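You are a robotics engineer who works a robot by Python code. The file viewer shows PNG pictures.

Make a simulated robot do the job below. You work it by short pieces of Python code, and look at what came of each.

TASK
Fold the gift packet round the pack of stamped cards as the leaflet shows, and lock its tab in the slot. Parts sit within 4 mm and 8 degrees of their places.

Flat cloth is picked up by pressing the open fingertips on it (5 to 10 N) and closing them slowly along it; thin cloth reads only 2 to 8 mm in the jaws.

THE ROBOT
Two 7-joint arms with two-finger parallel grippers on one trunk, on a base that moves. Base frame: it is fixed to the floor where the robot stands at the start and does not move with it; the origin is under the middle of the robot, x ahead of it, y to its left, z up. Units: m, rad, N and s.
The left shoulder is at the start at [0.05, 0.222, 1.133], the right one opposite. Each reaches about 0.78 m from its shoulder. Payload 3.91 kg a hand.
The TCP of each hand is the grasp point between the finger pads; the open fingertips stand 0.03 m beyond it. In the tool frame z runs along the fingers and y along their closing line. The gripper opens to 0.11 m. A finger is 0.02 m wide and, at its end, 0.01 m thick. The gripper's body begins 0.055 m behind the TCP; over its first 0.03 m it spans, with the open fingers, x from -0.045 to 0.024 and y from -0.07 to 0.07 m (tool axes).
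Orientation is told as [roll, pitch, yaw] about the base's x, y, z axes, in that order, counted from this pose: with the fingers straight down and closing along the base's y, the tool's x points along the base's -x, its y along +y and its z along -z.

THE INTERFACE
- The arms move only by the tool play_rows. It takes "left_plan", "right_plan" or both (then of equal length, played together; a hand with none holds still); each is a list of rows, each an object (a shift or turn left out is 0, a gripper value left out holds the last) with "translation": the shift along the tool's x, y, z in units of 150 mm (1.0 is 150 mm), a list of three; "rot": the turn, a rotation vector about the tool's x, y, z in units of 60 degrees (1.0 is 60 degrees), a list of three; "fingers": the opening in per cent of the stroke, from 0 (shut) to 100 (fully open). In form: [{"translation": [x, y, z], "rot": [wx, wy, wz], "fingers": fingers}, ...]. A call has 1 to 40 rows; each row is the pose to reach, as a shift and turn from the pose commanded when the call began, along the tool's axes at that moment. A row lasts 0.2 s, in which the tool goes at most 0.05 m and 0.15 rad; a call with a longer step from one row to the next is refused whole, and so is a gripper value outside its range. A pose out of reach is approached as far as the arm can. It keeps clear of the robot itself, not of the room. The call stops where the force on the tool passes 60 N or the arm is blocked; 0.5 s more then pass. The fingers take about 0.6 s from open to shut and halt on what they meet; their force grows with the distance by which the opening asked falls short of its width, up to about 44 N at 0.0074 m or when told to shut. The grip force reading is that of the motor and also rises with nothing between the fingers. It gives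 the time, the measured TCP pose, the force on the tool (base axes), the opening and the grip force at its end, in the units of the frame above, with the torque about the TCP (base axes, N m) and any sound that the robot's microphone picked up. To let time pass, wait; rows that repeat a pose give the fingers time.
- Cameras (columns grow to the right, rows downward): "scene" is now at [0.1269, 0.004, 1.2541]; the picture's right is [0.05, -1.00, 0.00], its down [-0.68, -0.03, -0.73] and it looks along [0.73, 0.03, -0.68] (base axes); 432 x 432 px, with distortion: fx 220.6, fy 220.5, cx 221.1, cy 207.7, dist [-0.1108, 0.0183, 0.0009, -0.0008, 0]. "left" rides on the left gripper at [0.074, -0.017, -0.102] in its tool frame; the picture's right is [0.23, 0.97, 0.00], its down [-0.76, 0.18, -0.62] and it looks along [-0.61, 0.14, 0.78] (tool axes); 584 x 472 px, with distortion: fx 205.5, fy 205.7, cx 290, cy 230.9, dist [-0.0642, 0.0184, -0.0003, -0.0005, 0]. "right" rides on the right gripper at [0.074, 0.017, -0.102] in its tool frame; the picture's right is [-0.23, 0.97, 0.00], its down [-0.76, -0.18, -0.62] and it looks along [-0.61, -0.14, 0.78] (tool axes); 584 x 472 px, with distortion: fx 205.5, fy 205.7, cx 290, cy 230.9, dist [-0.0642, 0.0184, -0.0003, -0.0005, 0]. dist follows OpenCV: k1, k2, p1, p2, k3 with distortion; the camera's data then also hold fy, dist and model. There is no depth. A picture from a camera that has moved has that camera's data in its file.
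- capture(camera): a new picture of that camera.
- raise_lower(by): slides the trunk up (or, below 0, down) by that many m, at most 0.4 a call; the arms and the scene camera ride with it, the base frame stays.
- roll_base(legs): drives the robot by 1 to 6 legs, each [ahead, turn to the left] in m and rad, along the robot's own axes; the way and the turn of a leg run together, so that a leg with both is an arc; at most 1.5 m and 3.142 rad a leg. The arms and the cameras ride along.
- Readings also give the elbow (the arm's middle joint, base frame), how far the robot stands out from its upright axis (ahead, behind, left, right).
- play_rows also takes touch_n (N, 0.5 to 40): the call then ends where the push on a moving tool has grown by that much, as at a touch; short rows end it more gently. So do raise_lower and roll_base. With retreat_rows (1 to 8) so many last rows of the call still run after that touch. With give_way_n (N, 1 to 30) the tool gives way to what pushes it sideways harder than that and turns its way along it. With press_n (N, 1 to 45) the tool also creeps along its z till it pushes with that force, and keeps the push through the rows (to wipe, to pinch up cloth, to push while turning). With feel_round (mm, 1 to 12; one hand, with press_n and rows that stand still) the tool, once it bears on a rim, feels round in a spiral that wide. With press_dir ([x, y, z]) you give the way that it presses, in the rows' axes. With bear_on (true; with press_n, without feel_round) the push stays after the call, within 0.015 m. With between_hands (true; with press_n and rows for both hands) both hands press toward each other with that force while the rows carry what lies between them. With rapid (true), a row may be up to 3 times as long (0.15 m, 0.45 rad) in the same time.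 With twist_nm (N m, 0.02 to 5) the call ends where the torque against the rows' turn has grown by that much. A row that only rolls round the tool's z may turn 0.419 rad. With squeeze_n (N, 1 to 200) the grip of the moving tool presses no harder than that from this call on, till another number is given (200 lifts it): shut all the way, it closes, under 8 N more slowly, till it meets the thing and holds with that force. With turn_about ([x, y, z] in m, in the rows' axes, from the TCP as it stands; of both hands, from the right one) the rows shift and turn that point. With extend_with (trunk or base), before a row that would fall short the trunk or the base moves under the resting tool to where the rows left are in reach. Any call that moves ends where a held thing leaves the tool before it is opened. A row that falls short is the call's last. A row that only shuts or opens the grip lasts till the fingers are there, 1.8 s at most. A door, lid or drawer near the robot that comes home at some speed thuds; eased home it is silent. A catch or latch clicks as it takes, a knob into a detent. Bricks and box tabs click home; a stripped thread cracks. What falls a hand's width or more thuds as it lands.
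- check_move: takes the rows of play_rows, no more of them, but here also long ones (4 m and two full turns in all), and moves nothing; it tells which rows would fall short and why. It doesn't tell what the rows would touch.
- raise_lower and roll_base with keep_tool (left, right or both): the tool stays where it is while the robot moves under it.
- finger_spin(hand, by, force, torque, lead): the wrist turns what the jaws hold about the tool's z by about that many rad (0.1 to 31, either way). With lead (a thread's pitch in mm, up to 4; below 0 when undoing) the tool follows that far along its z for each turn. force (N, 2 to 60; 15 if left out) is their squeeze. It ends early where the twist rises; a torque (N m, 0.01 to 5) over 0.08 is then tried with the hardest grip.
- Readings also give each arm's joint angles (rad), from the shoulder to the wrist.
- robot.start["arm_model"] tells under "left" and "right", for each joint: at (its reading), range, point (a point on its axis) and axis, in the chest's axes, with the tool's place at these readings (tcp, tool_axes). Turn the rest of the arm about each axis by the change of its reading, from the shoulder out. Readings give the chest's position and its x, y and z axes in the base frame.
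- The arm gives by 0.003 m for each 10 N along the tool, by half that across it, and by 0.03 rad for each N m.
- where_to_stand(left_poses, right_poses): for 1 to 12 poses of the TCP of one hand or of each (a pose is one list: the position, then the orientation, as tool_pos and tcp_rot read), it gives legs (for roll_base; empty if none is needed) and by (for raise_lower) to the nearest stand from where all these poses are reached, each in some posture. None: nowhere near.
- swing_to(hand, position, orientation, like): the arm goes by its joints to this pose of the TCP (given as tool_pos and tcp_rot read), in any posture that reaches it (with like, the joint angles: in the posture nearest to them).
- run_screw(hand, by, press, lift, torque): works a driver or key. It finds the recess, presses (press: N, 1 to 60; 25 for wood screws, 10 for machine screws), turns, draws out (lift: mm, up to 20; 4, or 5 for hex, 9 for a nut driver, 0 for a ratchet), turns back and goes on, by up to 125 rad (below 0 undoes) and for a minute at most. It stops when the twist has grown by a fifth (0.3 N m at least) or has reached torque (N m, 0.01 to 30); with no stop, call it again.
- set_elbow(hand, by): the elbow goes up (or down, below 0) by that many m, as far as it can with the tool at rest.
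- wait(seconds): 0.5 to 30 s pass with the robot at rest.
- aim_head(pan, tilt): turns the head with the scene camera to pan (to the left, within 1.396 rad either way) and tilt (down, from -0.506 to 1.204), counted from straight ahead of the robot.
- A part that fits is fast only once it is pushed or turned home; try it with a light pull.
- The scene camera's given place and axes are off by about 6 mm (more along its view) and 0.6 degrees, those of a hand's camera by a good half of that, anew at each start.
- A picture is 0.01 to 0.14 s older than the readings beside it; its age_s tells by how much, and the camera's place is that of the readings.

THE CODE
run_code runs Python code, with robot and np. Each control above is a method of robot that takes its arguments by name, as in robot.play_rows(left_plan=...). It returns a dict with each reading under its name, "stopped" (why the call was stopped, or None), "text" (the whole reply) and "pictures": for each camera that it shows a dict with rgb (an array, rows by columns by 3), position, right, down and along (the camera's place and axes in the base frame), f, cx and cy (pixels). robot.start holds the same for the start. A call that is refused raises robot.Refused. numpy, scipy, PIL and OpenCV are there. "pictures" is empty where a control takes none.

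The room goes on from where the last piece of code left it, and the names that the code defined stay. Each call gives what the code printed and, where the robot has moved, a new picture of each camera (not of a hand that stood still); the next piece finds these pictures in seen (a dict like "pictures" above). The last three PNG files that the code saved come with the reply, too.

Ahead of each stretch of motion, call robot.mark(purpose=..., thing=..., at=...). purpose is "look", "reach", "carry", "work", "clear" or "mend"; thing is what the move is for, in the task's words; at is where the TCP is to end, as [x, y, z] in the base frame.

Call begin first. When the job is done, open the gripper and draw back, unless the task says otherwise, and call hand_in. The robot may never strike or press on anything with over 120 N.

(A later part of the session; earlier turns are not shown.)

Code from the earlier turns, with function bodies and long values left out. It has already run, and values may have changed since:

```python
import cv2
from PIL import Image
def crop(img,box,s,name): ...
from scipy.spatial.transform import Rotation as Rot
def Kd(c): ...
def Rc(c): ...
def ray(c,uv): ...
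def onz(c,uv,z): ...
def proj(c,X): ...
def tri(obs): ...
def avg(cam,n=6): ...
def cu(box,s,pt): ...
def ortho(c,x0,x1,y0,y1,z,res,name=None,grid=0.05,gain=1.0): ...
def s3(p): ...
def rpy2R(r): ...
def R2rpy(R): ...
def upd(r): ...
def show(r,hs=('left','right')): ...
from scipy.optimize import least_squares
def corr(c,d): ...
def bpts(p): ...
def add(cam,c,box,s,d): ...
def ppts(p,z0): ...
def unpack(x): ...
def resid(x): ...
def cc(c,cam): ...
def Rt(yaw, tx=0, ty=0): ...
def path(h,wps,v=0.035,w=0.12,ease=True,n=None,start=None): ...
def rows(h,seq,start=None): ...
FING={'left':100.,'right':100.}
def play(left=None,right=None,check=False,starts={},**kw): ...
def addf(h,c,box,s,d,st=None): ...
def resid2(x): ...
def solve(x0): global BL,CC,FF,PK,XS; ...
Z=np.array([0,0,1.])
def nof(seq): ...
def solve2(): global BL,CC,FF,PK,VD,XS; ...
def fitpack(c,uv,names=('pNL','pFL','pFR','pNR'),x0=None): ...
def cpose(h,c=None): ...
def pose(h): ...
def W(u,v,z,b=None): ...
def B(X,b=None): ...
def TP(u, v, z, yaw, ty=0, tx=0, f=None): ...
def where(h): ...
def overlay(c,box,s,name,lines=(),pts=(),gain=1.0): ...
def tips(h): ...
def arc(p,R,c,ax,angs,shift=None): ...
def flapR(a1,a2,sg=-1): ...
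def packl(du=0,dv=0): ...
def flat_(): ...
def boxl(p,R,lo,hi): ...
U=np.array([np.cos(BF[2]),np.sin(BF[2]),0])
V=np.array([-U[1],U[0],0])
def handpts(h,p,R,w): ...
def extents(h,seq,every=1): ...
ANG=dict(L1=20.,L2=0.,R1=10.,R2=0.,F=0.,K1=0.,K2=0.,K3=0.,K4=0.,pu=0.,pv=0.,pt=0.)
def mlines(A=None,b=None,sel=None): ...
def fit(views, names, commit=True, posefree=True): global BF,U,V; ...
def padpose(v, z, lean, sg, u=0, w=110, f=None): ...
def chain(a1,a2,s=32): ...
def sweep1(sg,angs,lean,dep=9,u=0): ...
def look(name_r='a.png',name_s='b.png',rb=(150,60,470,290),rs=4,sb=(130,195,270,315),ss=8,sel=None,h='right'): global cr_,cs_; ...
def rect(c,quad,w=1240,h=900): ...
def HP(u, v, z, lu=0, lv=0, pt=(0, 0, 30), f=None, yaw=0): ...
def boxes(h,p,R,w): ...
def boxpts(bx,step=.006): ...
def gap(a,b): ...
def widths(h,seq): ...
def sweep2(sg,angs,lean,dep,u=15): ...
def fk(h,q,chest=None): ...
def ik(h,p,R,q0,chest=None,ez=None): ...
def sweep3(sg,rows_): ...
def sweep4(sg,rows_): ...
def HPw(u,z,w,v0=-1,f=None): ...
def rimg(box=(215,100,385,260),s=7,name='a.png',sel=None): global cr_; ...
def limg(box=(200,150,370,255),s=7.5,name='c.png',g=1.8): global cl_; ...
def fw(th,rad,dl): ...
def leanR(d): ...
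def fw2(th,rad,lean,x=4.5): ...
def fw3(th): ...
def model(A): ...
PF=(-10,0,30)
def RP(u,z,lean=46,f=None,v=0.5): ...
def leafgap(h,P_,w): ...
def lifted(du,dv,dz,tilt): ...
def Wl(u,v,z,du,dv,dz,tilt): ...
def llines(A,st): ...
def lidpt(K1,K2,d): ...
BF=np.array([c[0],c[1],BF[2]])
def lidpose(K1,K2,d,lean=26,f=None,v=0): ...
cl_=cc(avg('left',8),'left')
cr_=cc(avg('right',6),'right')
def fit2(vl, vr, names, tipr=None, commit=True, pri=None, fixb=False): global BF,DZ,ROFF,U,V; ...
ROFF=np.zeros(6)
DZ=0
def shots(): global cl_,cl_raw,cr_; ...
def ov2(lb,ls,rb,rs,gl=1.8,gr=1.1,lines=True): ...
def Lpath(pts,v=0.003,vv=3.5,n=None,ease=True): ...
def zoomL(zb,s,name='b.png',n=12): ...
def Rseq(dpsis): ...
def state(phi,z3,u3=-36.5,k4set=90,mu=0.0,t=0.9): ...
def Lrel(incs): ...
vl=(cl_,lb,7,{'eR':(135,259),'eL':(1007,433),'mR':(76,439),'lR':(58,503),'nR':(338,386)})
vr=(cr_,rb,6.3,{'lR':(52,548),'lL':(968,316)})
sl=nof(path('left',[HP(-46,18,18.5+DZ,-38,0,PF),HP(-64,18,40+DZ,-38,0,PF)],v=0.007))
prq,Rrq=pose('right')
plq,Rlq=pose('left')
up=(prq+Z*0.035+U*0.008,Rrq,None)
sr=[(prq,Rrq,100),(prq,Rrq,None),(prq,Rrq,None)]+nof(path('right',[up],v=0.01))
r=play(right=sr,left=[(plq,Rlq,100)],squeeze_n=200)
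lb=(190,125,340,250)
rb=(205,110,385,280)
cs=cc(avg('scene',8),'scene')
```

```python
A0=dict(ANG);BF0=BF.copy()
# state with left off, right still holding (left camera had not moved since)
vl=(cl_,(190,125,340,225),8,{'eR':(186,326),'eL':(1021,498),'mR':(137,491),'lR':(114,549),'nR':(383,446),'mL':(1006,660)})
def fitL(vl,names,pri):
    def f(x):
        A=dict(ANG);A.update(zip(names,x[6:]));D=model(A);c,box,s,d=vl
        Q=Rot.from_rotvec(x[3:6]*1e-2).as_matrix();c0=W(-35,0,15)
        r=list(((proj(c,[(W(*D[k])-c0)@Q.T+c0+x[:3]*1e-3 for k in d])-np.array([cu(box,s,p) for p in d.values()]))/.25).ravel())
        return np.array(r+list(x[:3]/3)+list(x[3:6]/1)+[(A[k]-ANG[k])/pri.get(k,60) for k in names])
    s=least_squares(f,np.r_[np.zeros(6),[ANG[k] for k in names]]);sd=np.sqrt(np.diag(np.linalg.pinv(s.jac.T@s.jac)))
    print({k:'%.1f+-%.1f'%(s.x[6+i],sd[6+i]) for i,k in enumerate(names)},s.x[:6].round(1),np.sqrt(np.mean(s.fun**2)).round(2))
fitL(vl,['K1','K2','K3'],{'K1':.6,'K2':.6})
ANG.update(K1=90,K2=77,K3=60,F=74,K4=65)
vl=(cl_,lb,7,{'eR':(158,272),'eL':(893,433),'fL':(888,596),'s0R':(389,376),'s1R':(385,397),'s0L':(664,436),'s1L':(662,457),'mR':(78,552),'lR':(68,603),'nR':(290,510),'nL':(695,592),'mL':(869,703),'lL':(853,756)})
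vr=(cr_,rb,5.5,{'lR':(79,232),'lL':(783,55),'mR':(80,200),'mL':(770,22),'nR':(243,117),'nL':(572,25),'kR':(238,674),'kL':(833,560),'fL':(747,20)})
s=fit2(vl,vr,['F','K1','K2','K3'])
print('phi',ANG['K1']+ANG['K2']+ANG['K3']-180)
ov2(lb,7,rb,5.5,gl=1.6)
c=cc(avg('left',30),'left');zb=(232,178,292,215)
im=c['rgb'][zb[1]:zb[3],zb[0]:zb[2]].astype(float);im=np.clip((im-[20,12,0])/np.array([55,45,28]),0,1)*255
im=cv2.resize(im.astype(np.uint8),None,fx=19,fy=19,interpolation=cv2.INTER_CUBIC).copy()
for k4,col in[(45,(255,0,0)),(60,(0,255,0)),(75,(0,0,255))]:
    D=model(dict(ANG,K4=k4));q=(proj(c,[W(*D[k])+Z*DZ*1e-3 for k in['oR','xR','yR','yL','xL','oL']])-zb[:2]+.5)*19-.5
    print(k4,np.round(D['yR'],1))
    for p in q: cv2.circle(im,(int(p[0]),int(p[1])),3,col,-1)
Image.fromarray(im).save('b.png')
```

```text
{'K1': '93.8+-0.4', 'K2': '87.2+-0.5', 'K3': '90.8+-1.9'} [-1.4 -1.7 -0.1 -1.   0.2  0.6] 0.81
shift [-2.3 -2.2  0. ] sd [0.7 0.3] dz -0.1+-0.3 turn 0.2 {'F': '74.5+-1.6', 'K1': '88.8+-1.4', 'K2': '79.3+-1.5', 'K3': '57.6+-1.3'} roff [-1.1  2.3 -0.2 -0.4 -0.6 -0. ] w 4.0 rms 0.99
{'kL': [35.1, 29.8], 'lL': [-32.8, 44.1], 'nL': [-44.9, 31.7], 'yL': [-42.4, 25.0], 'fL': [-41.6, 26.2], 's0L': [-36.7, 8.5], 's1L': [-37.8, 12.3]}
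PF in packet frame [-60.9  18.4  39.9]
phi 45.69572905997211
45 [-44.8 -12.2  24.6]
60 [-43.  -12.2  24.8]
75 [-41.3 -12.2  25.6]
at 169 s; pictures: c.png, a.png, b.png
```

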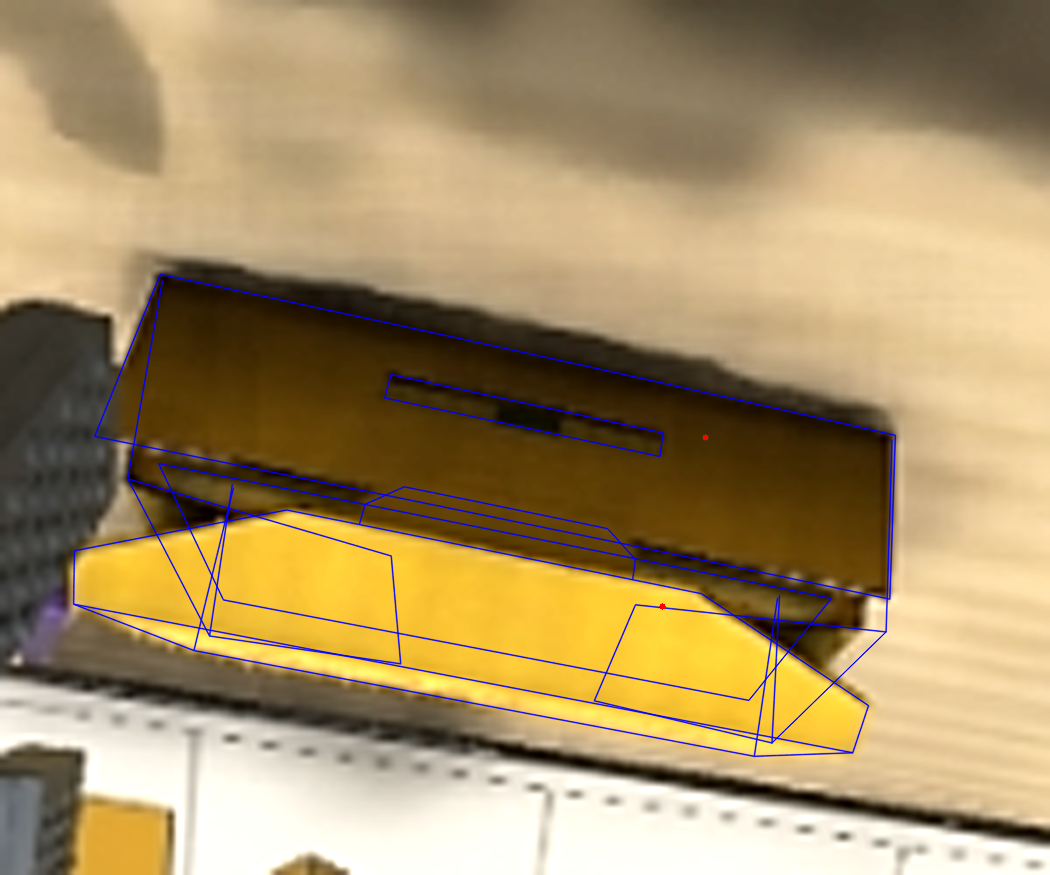

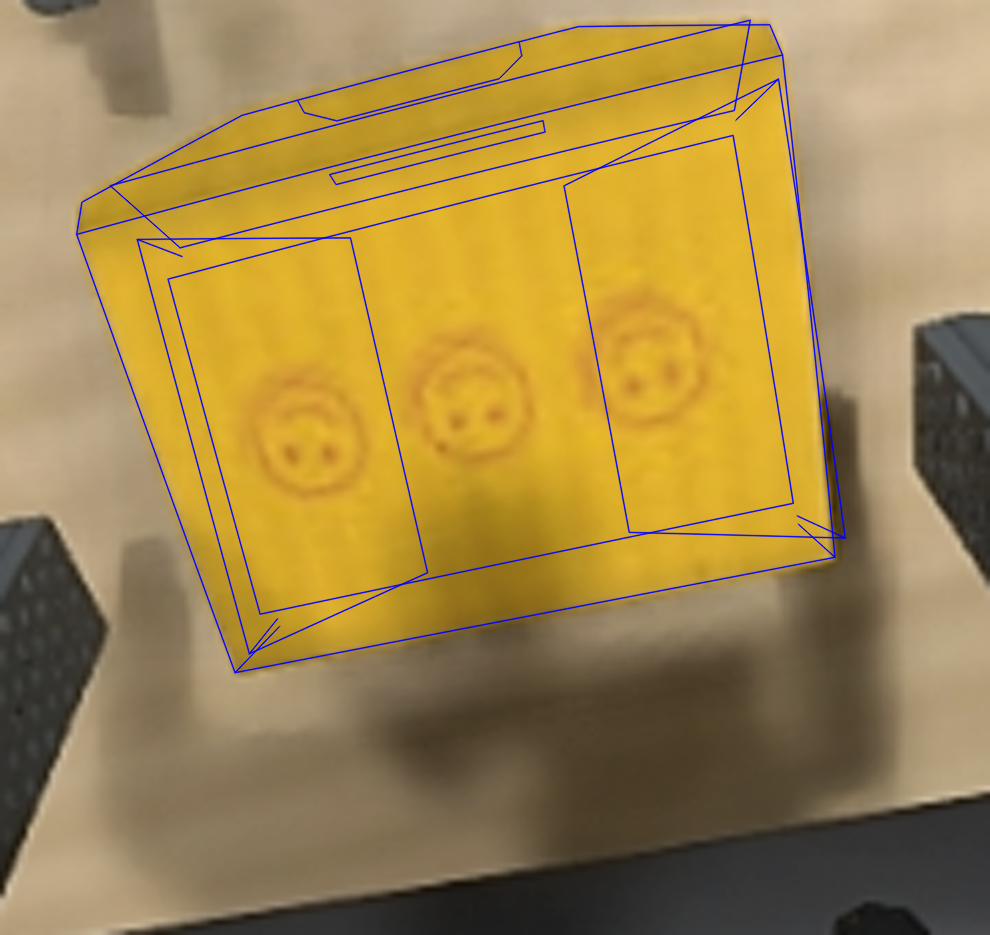

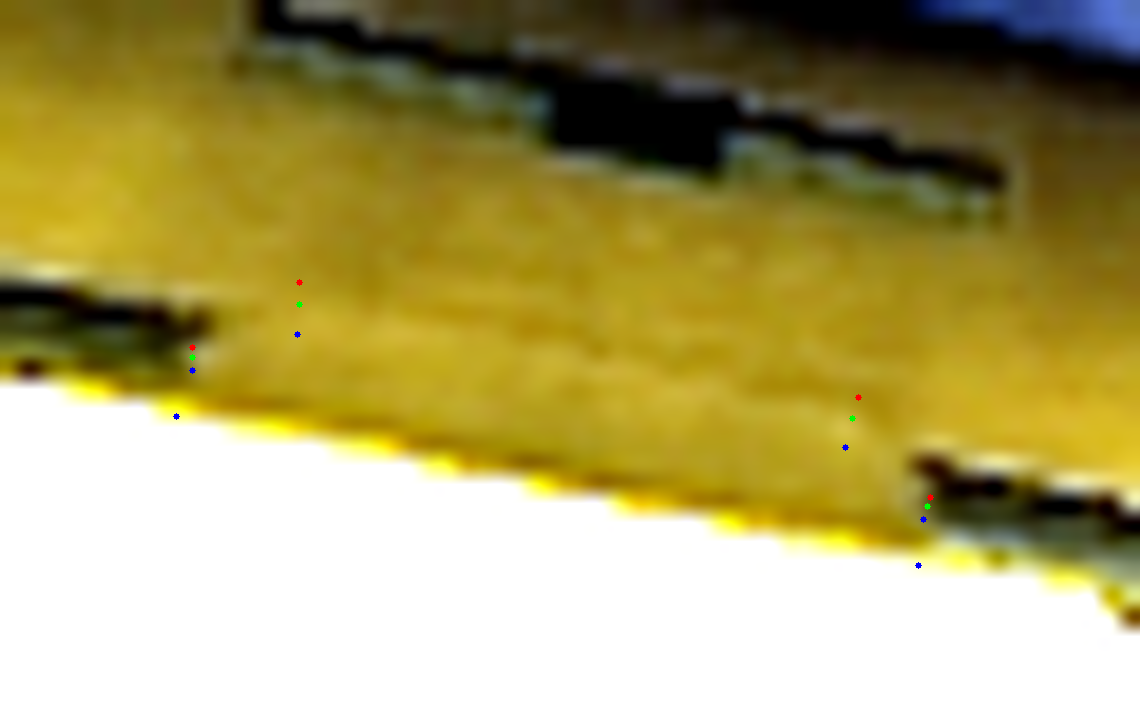

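```python
def Rclamp(psi,H=(33,29.8),rel=15,d=10.5,e=13.5,v=0):
    a=np.radians(psi);q=np.array(H)+d*np.array([-np.cos(a),np.sin(a)])+e*np.array([-np.sin(a),-np.cos(a)])
    return HP(q[0],v,q[1],rel+psi,0,PF)
for rel in(12,15,18):
    print('rel',rel,'leaf',[(p,leafgap('right',Rclamp(p,(35,29.8),rel),.096)) for p in(28,32,36,40)],
      'gap end',[gap(HP(-36,18,15.5,-l,0,PF)[:2]+(.002,),Rclamp(0,rel=rel)[:2]+(.096,))[0] for l in(38,42)],
      'gap wall',gap(HP(-34,40,17,-45,0,PF)[:2]+(.002,),Rclamp(10,rel=rel)[:2]+(.096,))[0])
play(right=nof([Rclamp(12,(35,29.8)),Rclamp(25),Rclamp(36),Rclamp(0)]),check=True)
for lam in(55,60,65):
    S=[HP(-50,5,45,-lam,0,PF),HP(-33,5,55,-lam,0,PF),HP(-52,5,66,-lam,0,PF)]
    print(lam,end=' ');play(left=nof(S),check=True);extents('left',S[:1])
```

```text
rel 12 leaf [(28, 61), (32, 44), (36, 28), (40, 12)] gap end [34, 43] gap wall 37
rel 15 leaf [(28, 48), (32, 31), (36, 15), (40, 0)] gap end [42, 44] gap wall 37
rel 18 leaf [(28, 35), (32, 19), (36, 3), (40, -12)] gap end [44, 44] gap wall 38
every row is in reach
55 every row is in reach
0 fing u-131..-50 v-68..78 z29 | body u-181..-99 v-67..77 z64 | cam u-232..-202 v-31..1 z37 | wrist u-286..-143 v-50..60 z79
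60 every row is in reach
0 fing u-134..-50 v-68..78 z28 | body u-185..-106 v-67..77 z56 | cam u-233..-201 v-31..1 z21 | wrist u-295..-153 v-50..60 z66
65 left hand would fall short: row 1, 2, 3 (row 1: joint 5 at its end (1 is at the shoulder); short by 0.004 m and 0.105 rad; another posture of the arm reaches the last pose; with extend_with the robot looks for a place from which the rows are in reach)
0 fing u-135..-50 v-68..78 z27 | body u-188..-112 v-67..77 z48 | cam u-232..-199 v-31..1 z5 | wrist u-303..-161 v-50..60 z53
at 169 s; pictures: scene
```

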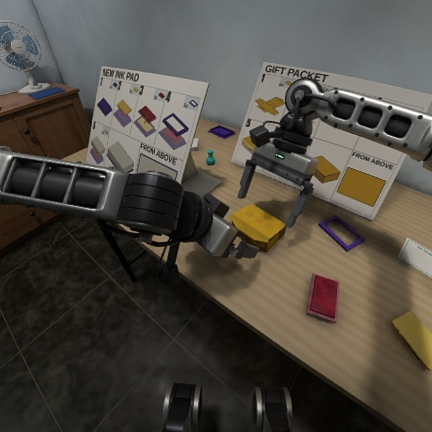

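```python
P=Rclamp(11.9,(35.1,29.8),rel=11);P=(P[0]+ROFF[:3]*[1e-3,1e-3,0],P[1],None)
sr=nof(path('right',[P],v=0.009));plq,Rlq=pose('left')
robot.mark(purpose='mend',thing='gift packet lid (tab came out of the slot)',at=[float(x) for x in P[0]])
r=play(right=sr,left=[(plq,Rlq,2)]);FING['left']=2
where('right')
cr_=cc(avg('right',3),'right');cl_=cc(avg('left',3),'left')
overlay(cr_,(170,70,410,280),4.2,'a.png',[],tips('right'),1.1);overlay(cl_,(190,125,340,250),6,'c.png',[],[],1.6)
```

```text
t 171.1 stopped: None
left [0.5614, 0.178, 0.8775] [-0.009, -0.668, -0.297] F [-0.4, 0.5, 0.5] M [-0.01, -0.02, -0.03] w 0.0019 g 0.1 el [0.328, 0.4699, 1.0716] q [1.602, 0.642, -1.765, 2.255, -2.253, 1.042, -2.035]
right [0.661, 0.1257, 0.8705] [-0.002, 0.399, -0.301] F [-0.6, -0.3, 0.5] M [0.02, 0.01, 0.0] w 0.1101 g 0.1 el [0.6445, -0.1693, 1.056] q [1.522, 0.429, -1.571, 1.332, -1.21, 1.525, -1.538]
  > left joints allow a turn about the tool's z of: [1.92, -6.109]
  > right joints allow a turn about the tool's z of: [4.887, -1.396]
right tip [11.7  1.9 23.5] x [-0.921  0.001  0.388] y [ 0.001  1.    -0.   ] z [-0.388 -0.    -0.921]
at 171 s; pictures: scene, right, left, a.png, c.png
```

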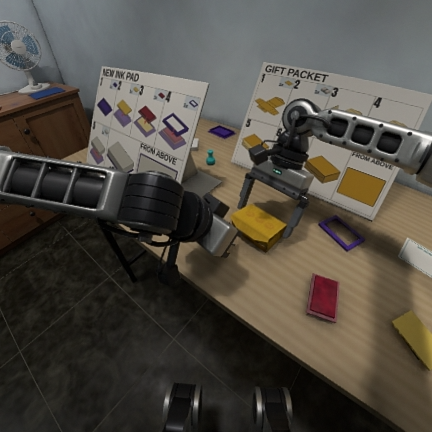

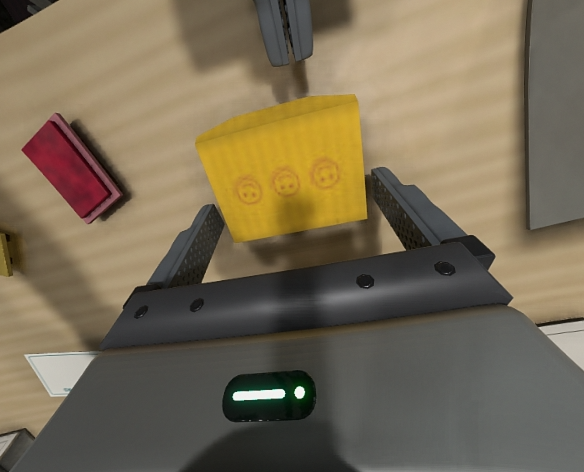

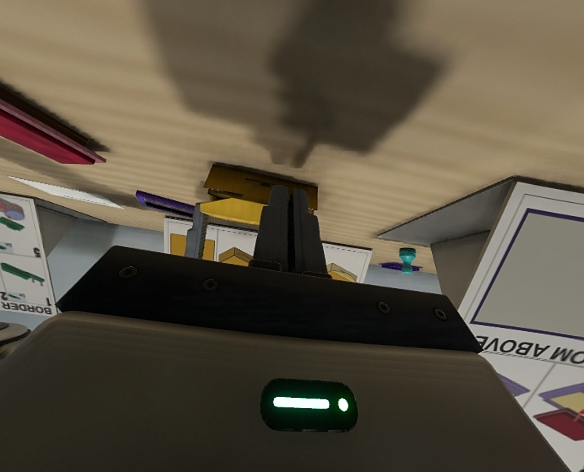

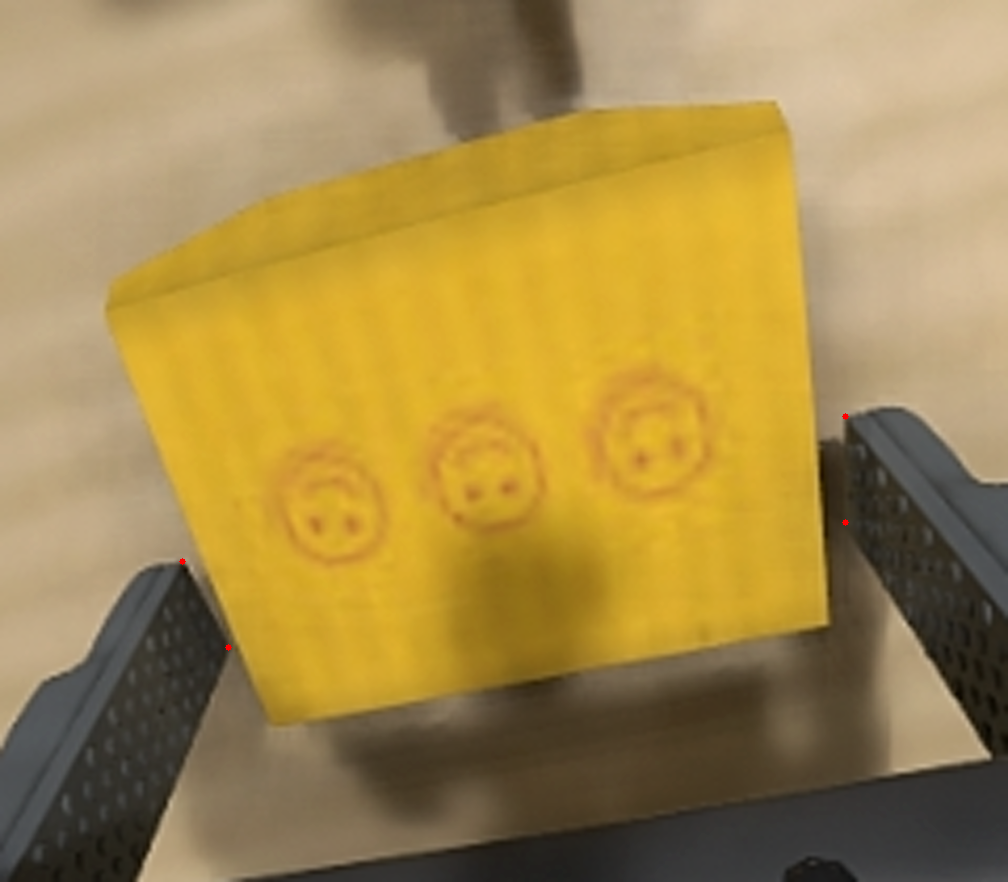

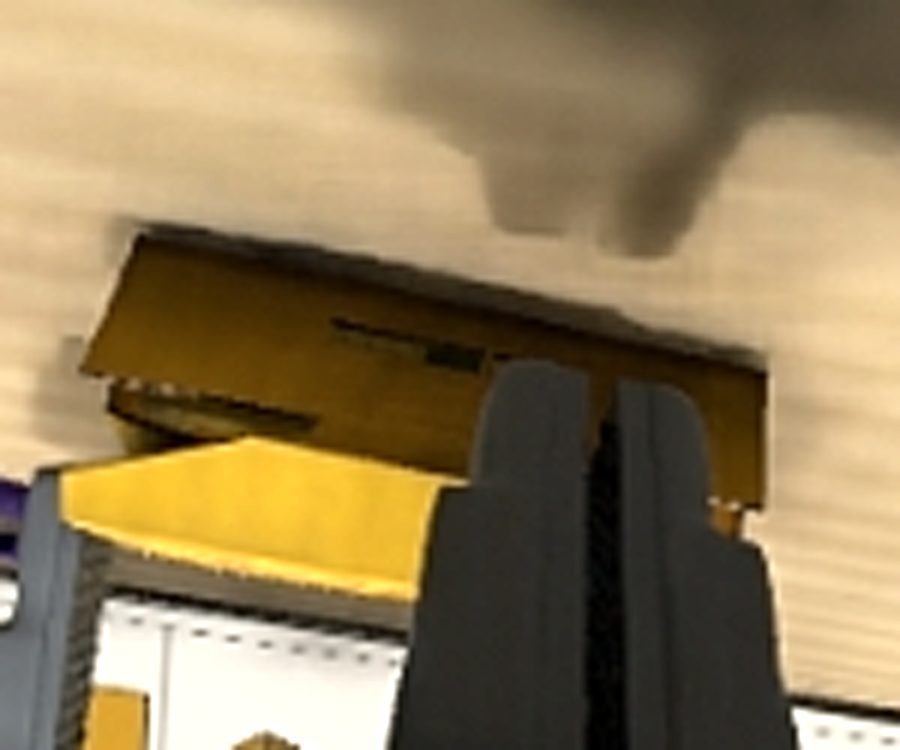

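```python
prq,Rrq=pose('right')
r=play(right=[(prq,Rrq,0)]*5,squeeze_n=20)
shots()
lb=(190,125,340,250);rb=(170,70,410,280)
ov2(lb,7,rb,4.6,gl=1.6,lines=False)
```

```text
t 173.0 stopped: None
right [0.661, 0.1258, 0.8704] [-0.002, 0.4, -0.302] F [0.6, 0.6, 0.0] M [0.01, 0.01, -0.02] w 0.095 g 17.3 el [0.6445, -0.1693, 1.056] q [1.522, 0.429, -1.569, 1.332, -1.21, 1.525, -1.536]
  > right joints allow a turn about the tool's z of: [4.887, -1.396]
at 173 s; pictures: scene, right, c.png, a.png
```

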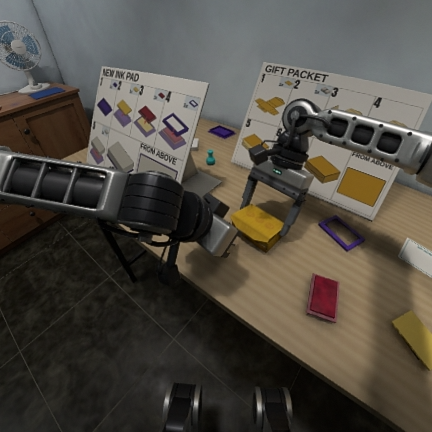

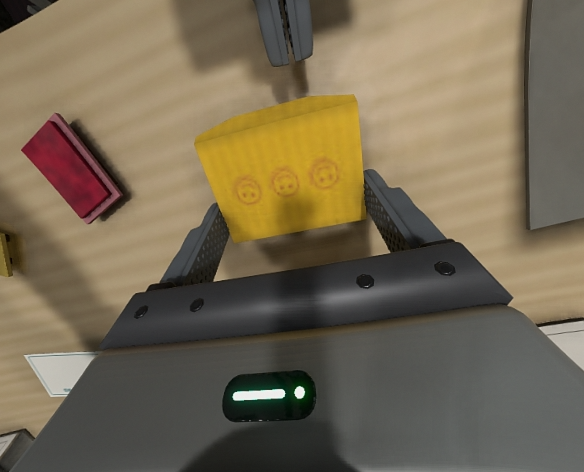

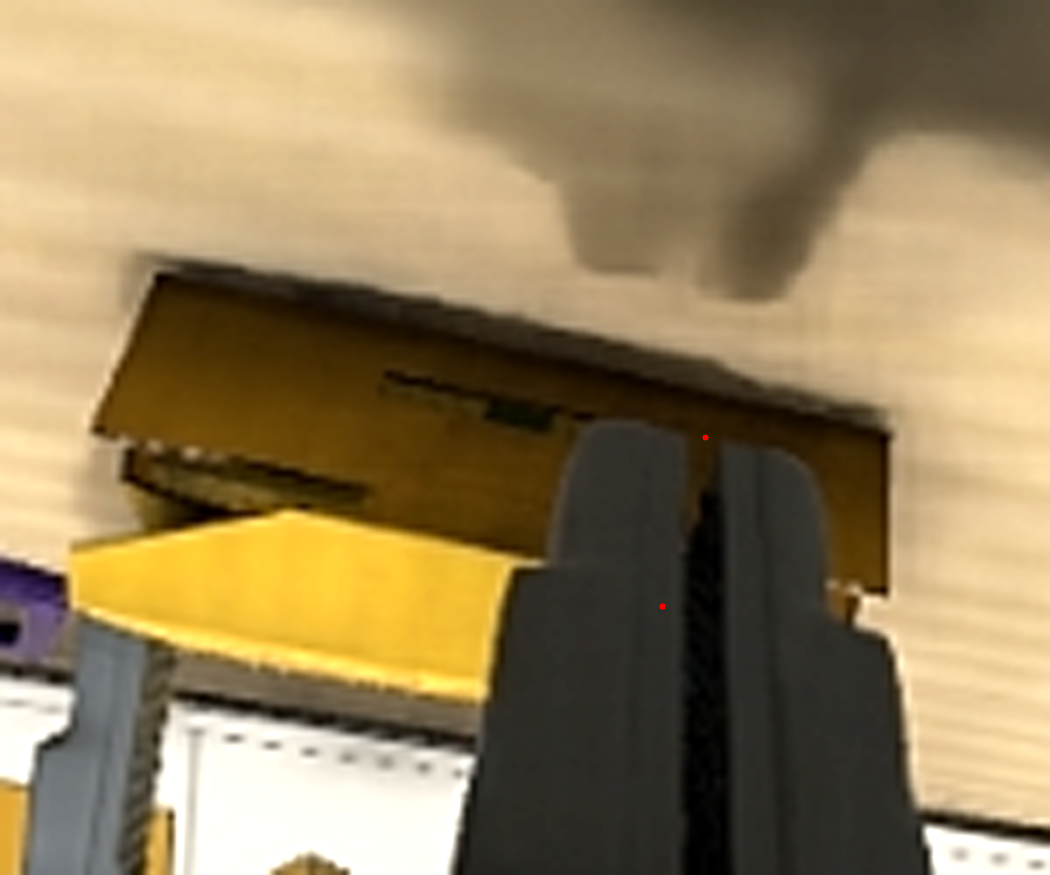

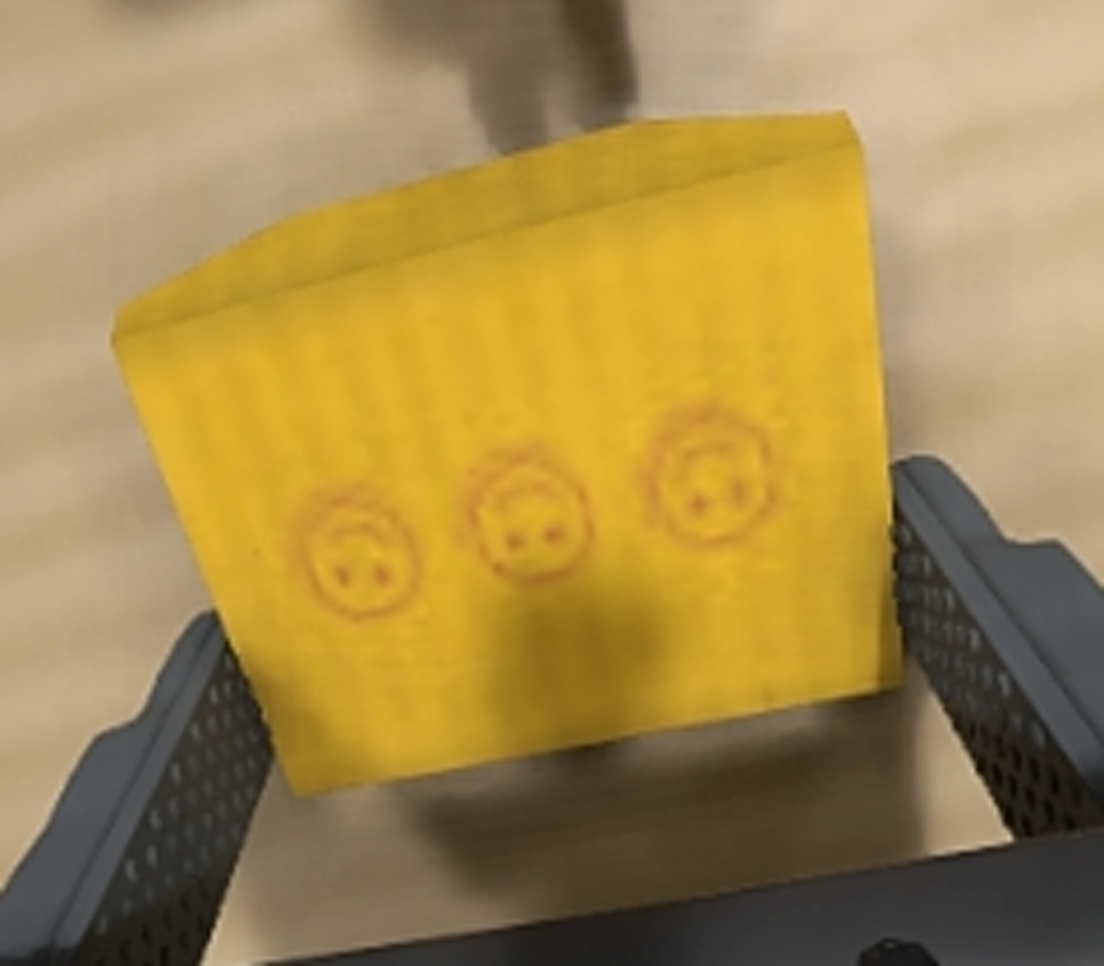

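```python
ANG.update(L1=91,R1=91,L2=85,R2=85)
vl=(cl_,lb,7,{'eR':(157,272),'eL':(890,432),'fR':(91,433),'fL':(886,593),'s0R':(386,374),'s1R':(381,395),'mR':(72,549),'lR':(66,602),'nR':(286,510)})
vr=(cr_,rb,4.6,{'lR':(112,345),'lL':(862,144),'mR':(120,312),'mL':(847,111),'nR':(291,217),'nL':(638,123),'kR':(299,797),'kL':(902,686)})
s=fit2(vl,vr,['F','K1','K2','K3'])
def Rw(P):
    c0=W(0,0,28);Ro=Rot.from_rotvec(ROFF[3:]*1e-2).as_matrix();return (np.array(P)+Z*DZ*1e-3-c0)@Ro.T+c0+ROFF[:3]*1e-3
D=model(ANG);prq,Rrq=pose('right')
LT={k:Rrq.T@(Rw(W(*D[k]))-prq)*1e3 for k in['kL','kR','lL','lR']};print({k:v.round(1) for k,v in LT.items()})
HT=(LT['kL']+LT['kR'])/2e3;PSI=180-ANG['K1']-ANG['K2'];print('psi',PSI)
def Rpsi(dps,du=None):
    p,R=pose('right');c=p+R@HT;out=[]
    for i,d in enumerate(dps):
        Q=Rot.from_rotvec(R[:,1]*np.radians(d)).as_matrix();out.append((c+Q@(p-c)+(U*du[i]/1e3 if du is not None else 0),Q@R,None))
    return out
for k4 in(70,132):
    D=model(dict(ANG,K2=180-37-ANG['K1'],K3=61 if k4==70 else 48,K4=k4));print(k4,{k:np.round(D[k],1)[[0,2]].tolist() for k in['lL','nL','yL']})
N=10;sp=np.ones(N);sp[0]=sp[-1]=.35;sp[1]=sp[-2]=.75;S_=np.cumsum(sp)/sp.sum()
sr=Rpsi((37-PSI)*S_);print([leafgap('right',P,.096) for P in sr])
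sl=nof(path('left',[HP(-55,10,45,-48,0,PF),HP(-44,5,49,-58,0,PF)],n=N))
play(left=sl,right=sr,check=True);print(gap(sl[-1][:2]+(.002,),sr[-1][:2]+(.096,)))
```

```text
shift [ 0.3 -0.6  0. ] sd [0.5 0.3] dz -0.3+-0.3 turn 0.0 {'F': '73.7+-1.0', 'K1': '88.6+-2.0', 'K2': '79.5+-2.3', 'K3': '56.6+-1.2'} roff [-0.8  3.1  0.6  0.4 -0.8 -0.3] w 4.0 rms 1.03
{'kL': [35.2, 29.8], 'lL': [-32.7, 44.1], 'nL': [-45.0, 31.9], 'yL': [-42.6, 25.2], 'fL': [-42.0, 26.1], 's0L': [-36.8, 8.5], 's1L': [-37.9, 12.2]}
PF in packet frame [-61.3  18.9  40.2]
{'kL': array([-17.7,  48.1,  14.6]), 'kR': array([-17.8, -47.9,  15.3]), 'lL': array([50.4, 48.2, 28.3]), 'lR': array([ 50.3, -47.8,  29. ])}
psi 11.866888093254133
70 {'lL': [-20.2, 71.6], 'nL': [-36.0, 64.5], 'yL': [-35.5, 57.4]}
132 {'lL': [-20.2, 71.6], 'nL': [-37.2, 68.3], 'yL': [-31.5, 64.0]}
[115, 112, 107, 96, 82, 69, 56, 43, 34, 29]
every row is in reach
(59, 0)
at 173 s; pictures: scene
```

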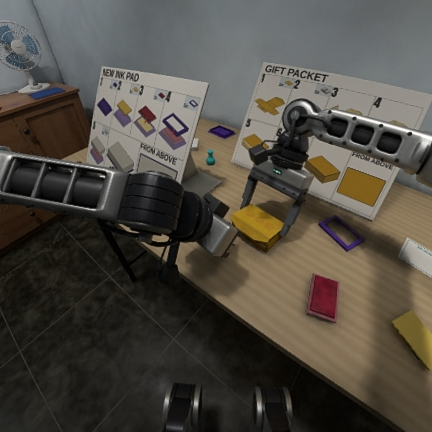

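```python
sl=nof(path('left',[HP(-55,16,45,-48,0,PF),HP(-42,13,49.5,-58,0,PF)],n=N))
robot.mark(purpose='mend',thing='tab of the gift packet (crease it further)',at=[float(x) for x in sl[-1][0]])
r=play(left=sl,right=sr);PSI=37
for h in('left','right'):F=np.array(r[h+'_contact_force']);print(h,round(F@U,1),round(F@V,1),F[2])
shots();ANG.update(K2=54,K3=61,K4=70,F=60)
lb=(195,130,345,260)
ov2(lb,7,rb,4.6,gl=1.7,lines=False)
cs=cc(avg('scene',8),'scene');overlay(cs,(215,180,300,260),11,'b.png',[],[],1.4)
```

```text
t 175.4 stopped: None
left [0.5732, 0.1678, 0.8775] [0.007, -1.011, -0.309] F [-0.4, 0.1, -0.5] M [0.0, -0.01, 0.01] w 0.0019 g 0.1 el [0.3058, 0.4776, 1.0123] q [1.361, 0.7, -1.728, 2.321, -2.847, 0.983, -1.855]
right [0.6716, 0.1257, 0.8721] [0.003, 0.839, -0.296] F [0.4, 0.6, -1.2] M [-0.01, 0.0, 0.01] w 0.095 g 17.0 el [0.6352, -0.1501, 1.0182] q [1.389, 0.36, -1.447, 0.956, -0.929, 1.73, -1.787]
  > left joints allow a turn about the tool's z of: [1.047, -6.109]
  > right joints allow a turn about the tool's z of: [5.236, -1.222]
left -0.4 -0.0 -0.5
right 0.2 0.7 -1.2
at 175 s; pictures: scene, right, left, c.png, a.png, b.png
```

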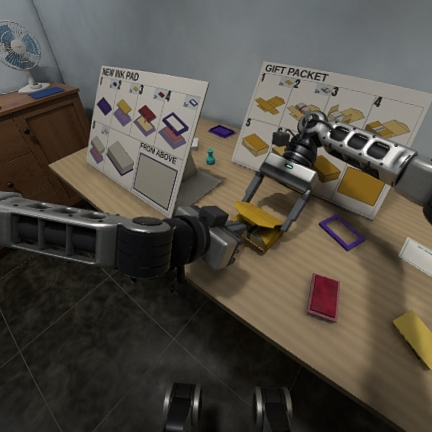

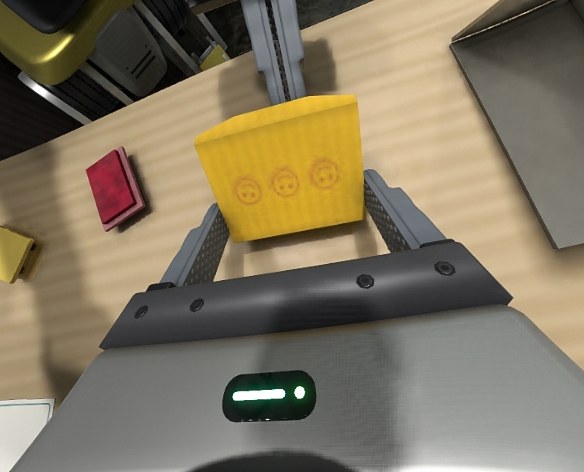

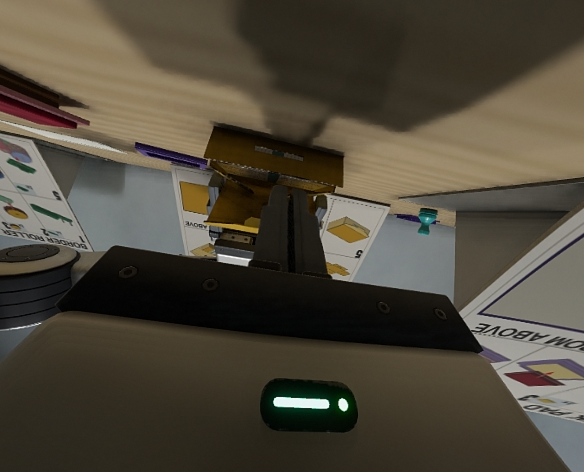

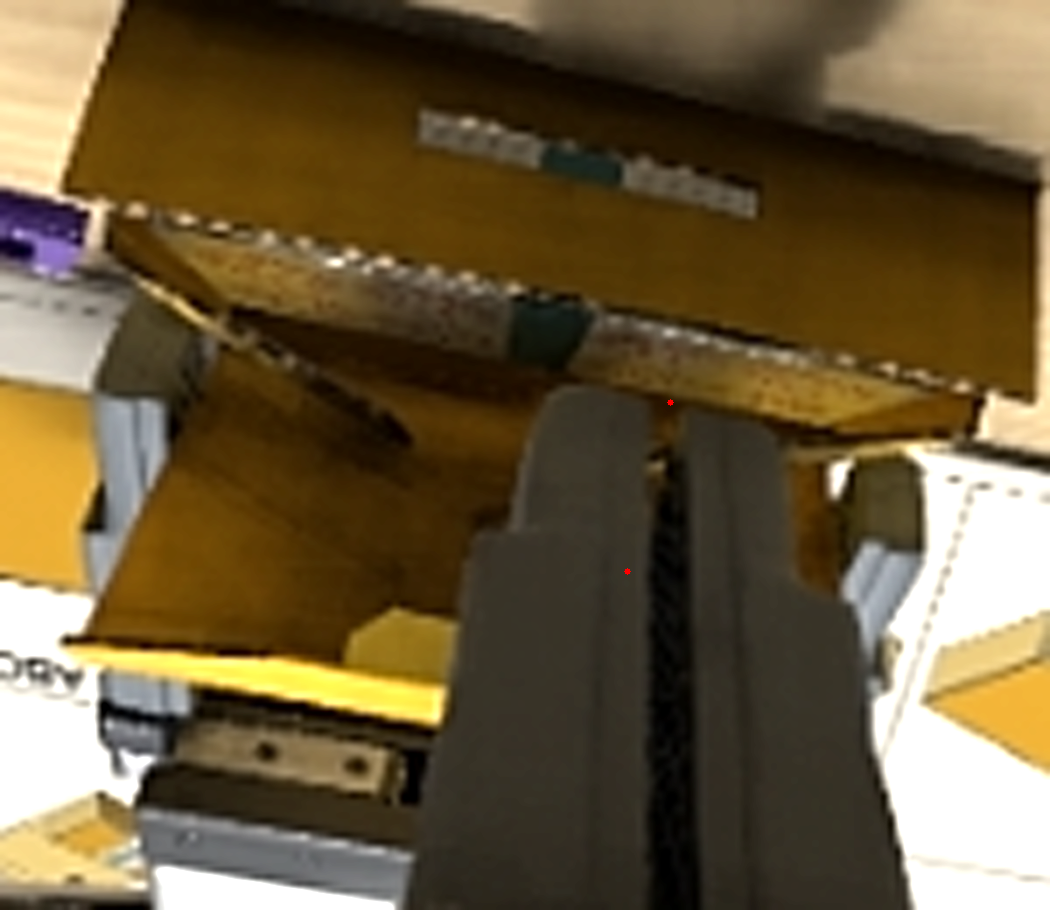

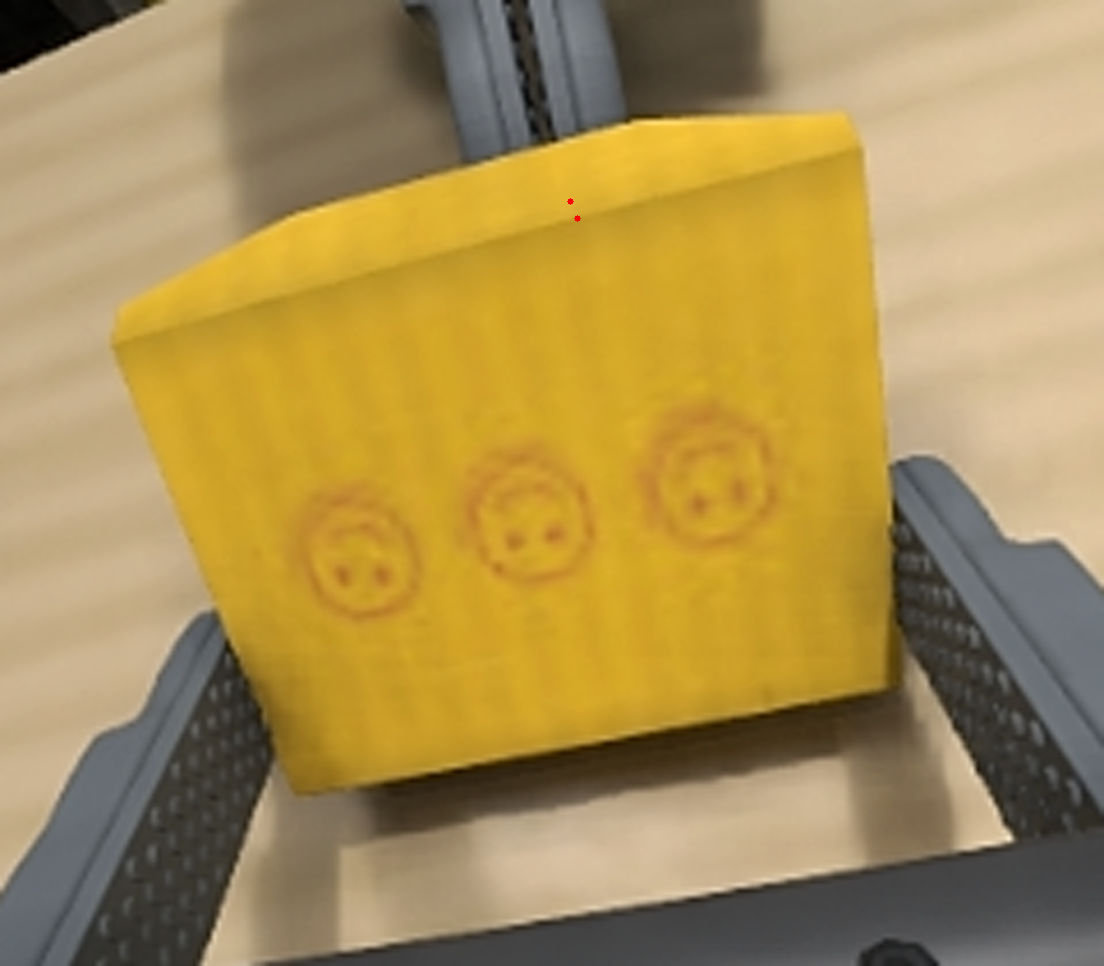

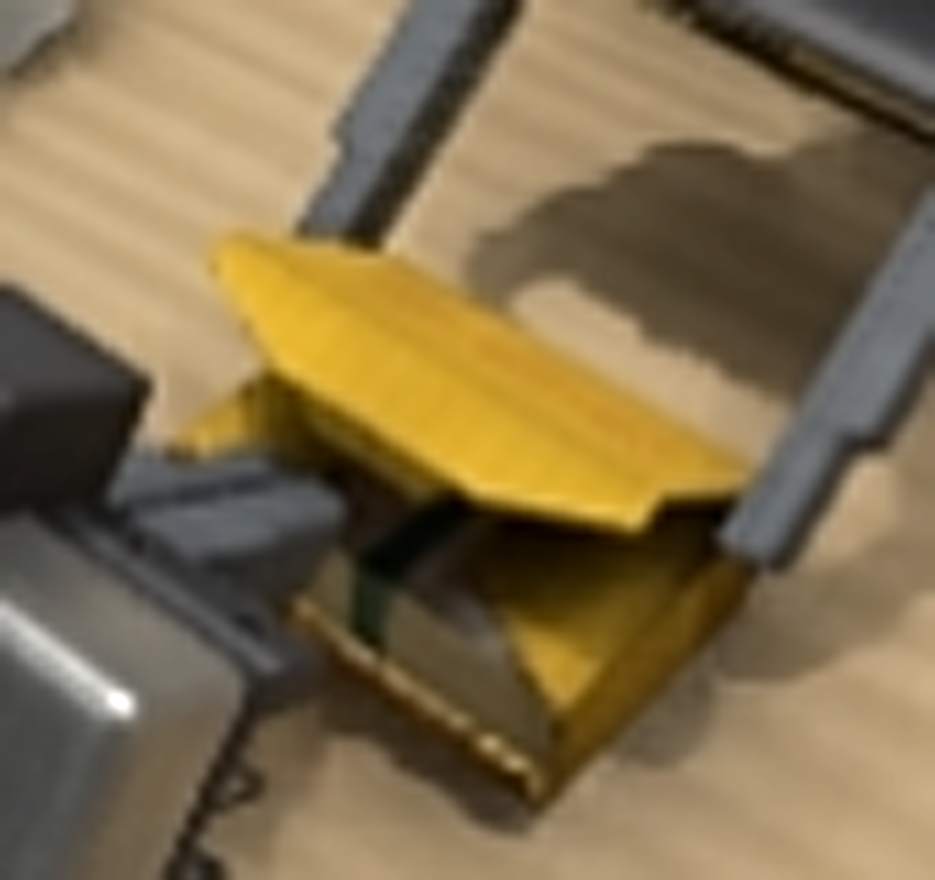

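```python
vl=(cl_,lb,7,{'fR':(63,190),'fL':(1033,400),'eL':(1037,186),'s0R':(421,110),'s1R':(416,142),'s0L':(758,188),'s1L':(753,219),'wNR':(108,262),'wNL':(975,432),'mR':(62,640),'nR':(265,657),'oR':(343,668),'xR':(350,633),'yR':(397,609)})
vr=(cr_,rb,4.6,{'lR':(112,345),'lL':(862,144),'mR':(120,312),'mL':(847,113),'nR':(291,217),'nL':(638,123),'kR':(299,797),'kL':(902,686)})
s=fit2(vl,vr,['F','K1','K2','K3','K4','L1','R1'])
print('psi',180-ANG['K1']-ANG['K2'])
ov2((190,115,350,260),6.5,rb,4.6,gl=1.7)
```

```text
shift [-4.   3.2  0. ] sd [0.6 0.3] dz -0.4+-0.2 turn 0.3 {'F': '63.8+-1.2', 'K1': '82.7+-2.4', 'K2': '60.7+-2.3', 'K3': '56.3+-1.1', 'K4': '80.3+-19.2', 'L1': '92.2+-0.8', 'R1': '92.8+-0.8'} roff [-0.7  1.2  0.7  0.4 -0.3 -0.7] w 4.0 rms 1.05
{'kL': [38.2, 29.6], 'lL': [-17.6, 70.9], 'nL': [-33.9, 65.0], 'yL': [-32.6, 58.0], 'fL': [-46.3, 24.5], 's0L': [-38.2, 7.9], 's1L': [-39.9, 11.4]}
PF in packet frame [-37.1  11.5  49.4]
psi 36.510254437694705
at 175 s; pictures: c.png, a.png
```

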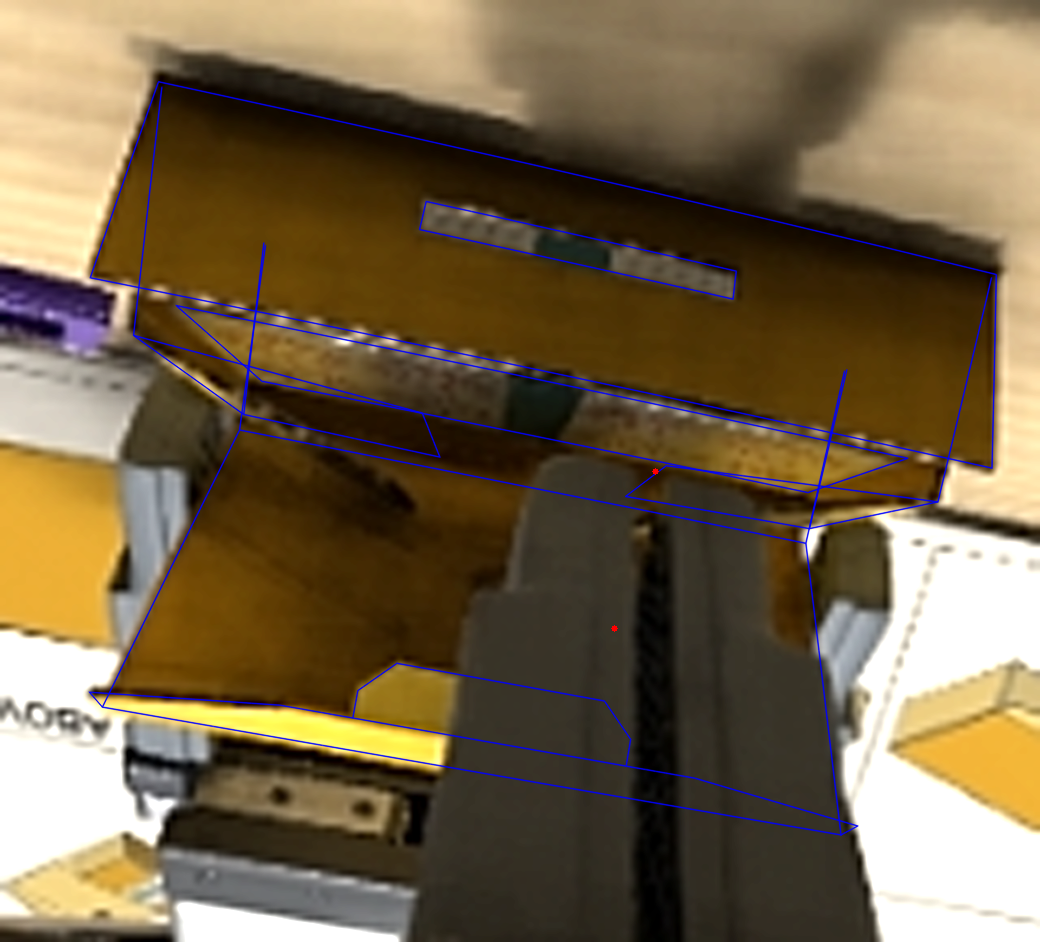

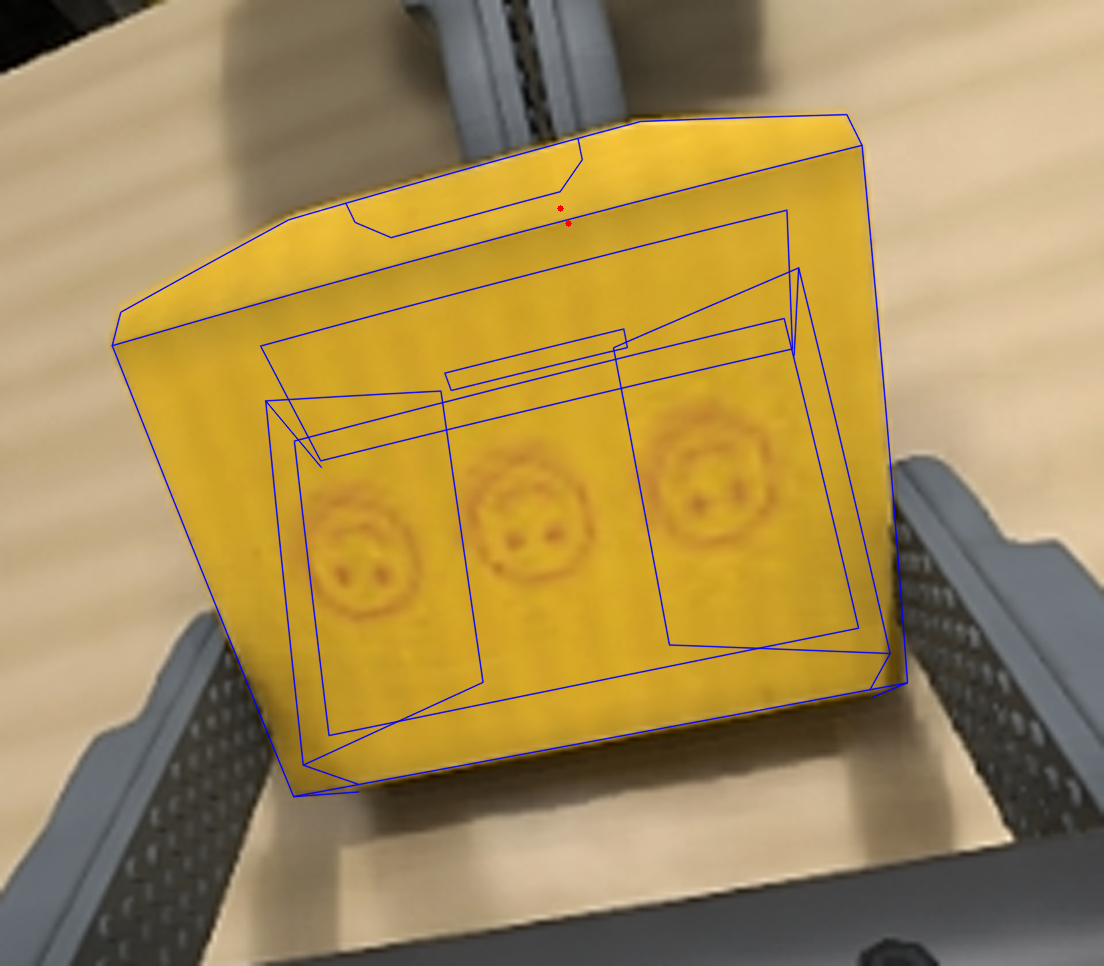

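```python
sl=nof(path('left',[HP(-30.35,12,55.4+DZ,-58,0,PF),HP(-25.65,12,59.8+DZ,-58,0,PF)],v=0.003,n=7))
play(left=sl,check=True)
robot.mark(purpose='mend',thing='tab of the gift packet (crease it further)',at=[float(x) for x in sl[-1][0]])
r=play(left=sl)
for h in('left','right'):F=np.array(r[h+'_contact_force']);print(h,round(F@U,1),round(F@V,1),F[2])
shots();ANG.update(K3=51,K4=128)
lb=(185,105,350,250)
ov2(lb,6.5,rb,4.6,gl=1.7,lines=False);zoomL((225,195,270,232),22)
```

```text
every row is in reach
t 177.1 stopped: None
left [0.5839, 0.1643, 0.8869] [-0.004, -1.014, -0.29] F [-0.8, -1.1, -1.2] M [0.02, 0.02, 0.0] w 0.0019 g 0.6 el [0.3156, 0.4748, 1.0183] q [1.388, 0.672, -1.707, 2.295, -2.803, 0.986, -1.857]
  > left joints allow a turn about the tool's z of: [1.396, -6.109]
left -0.4 -1.3 -1.2
right 1.0 0.0 0.1
at 177 s; pictures: scene, left, c.png, a.png, b.png
```

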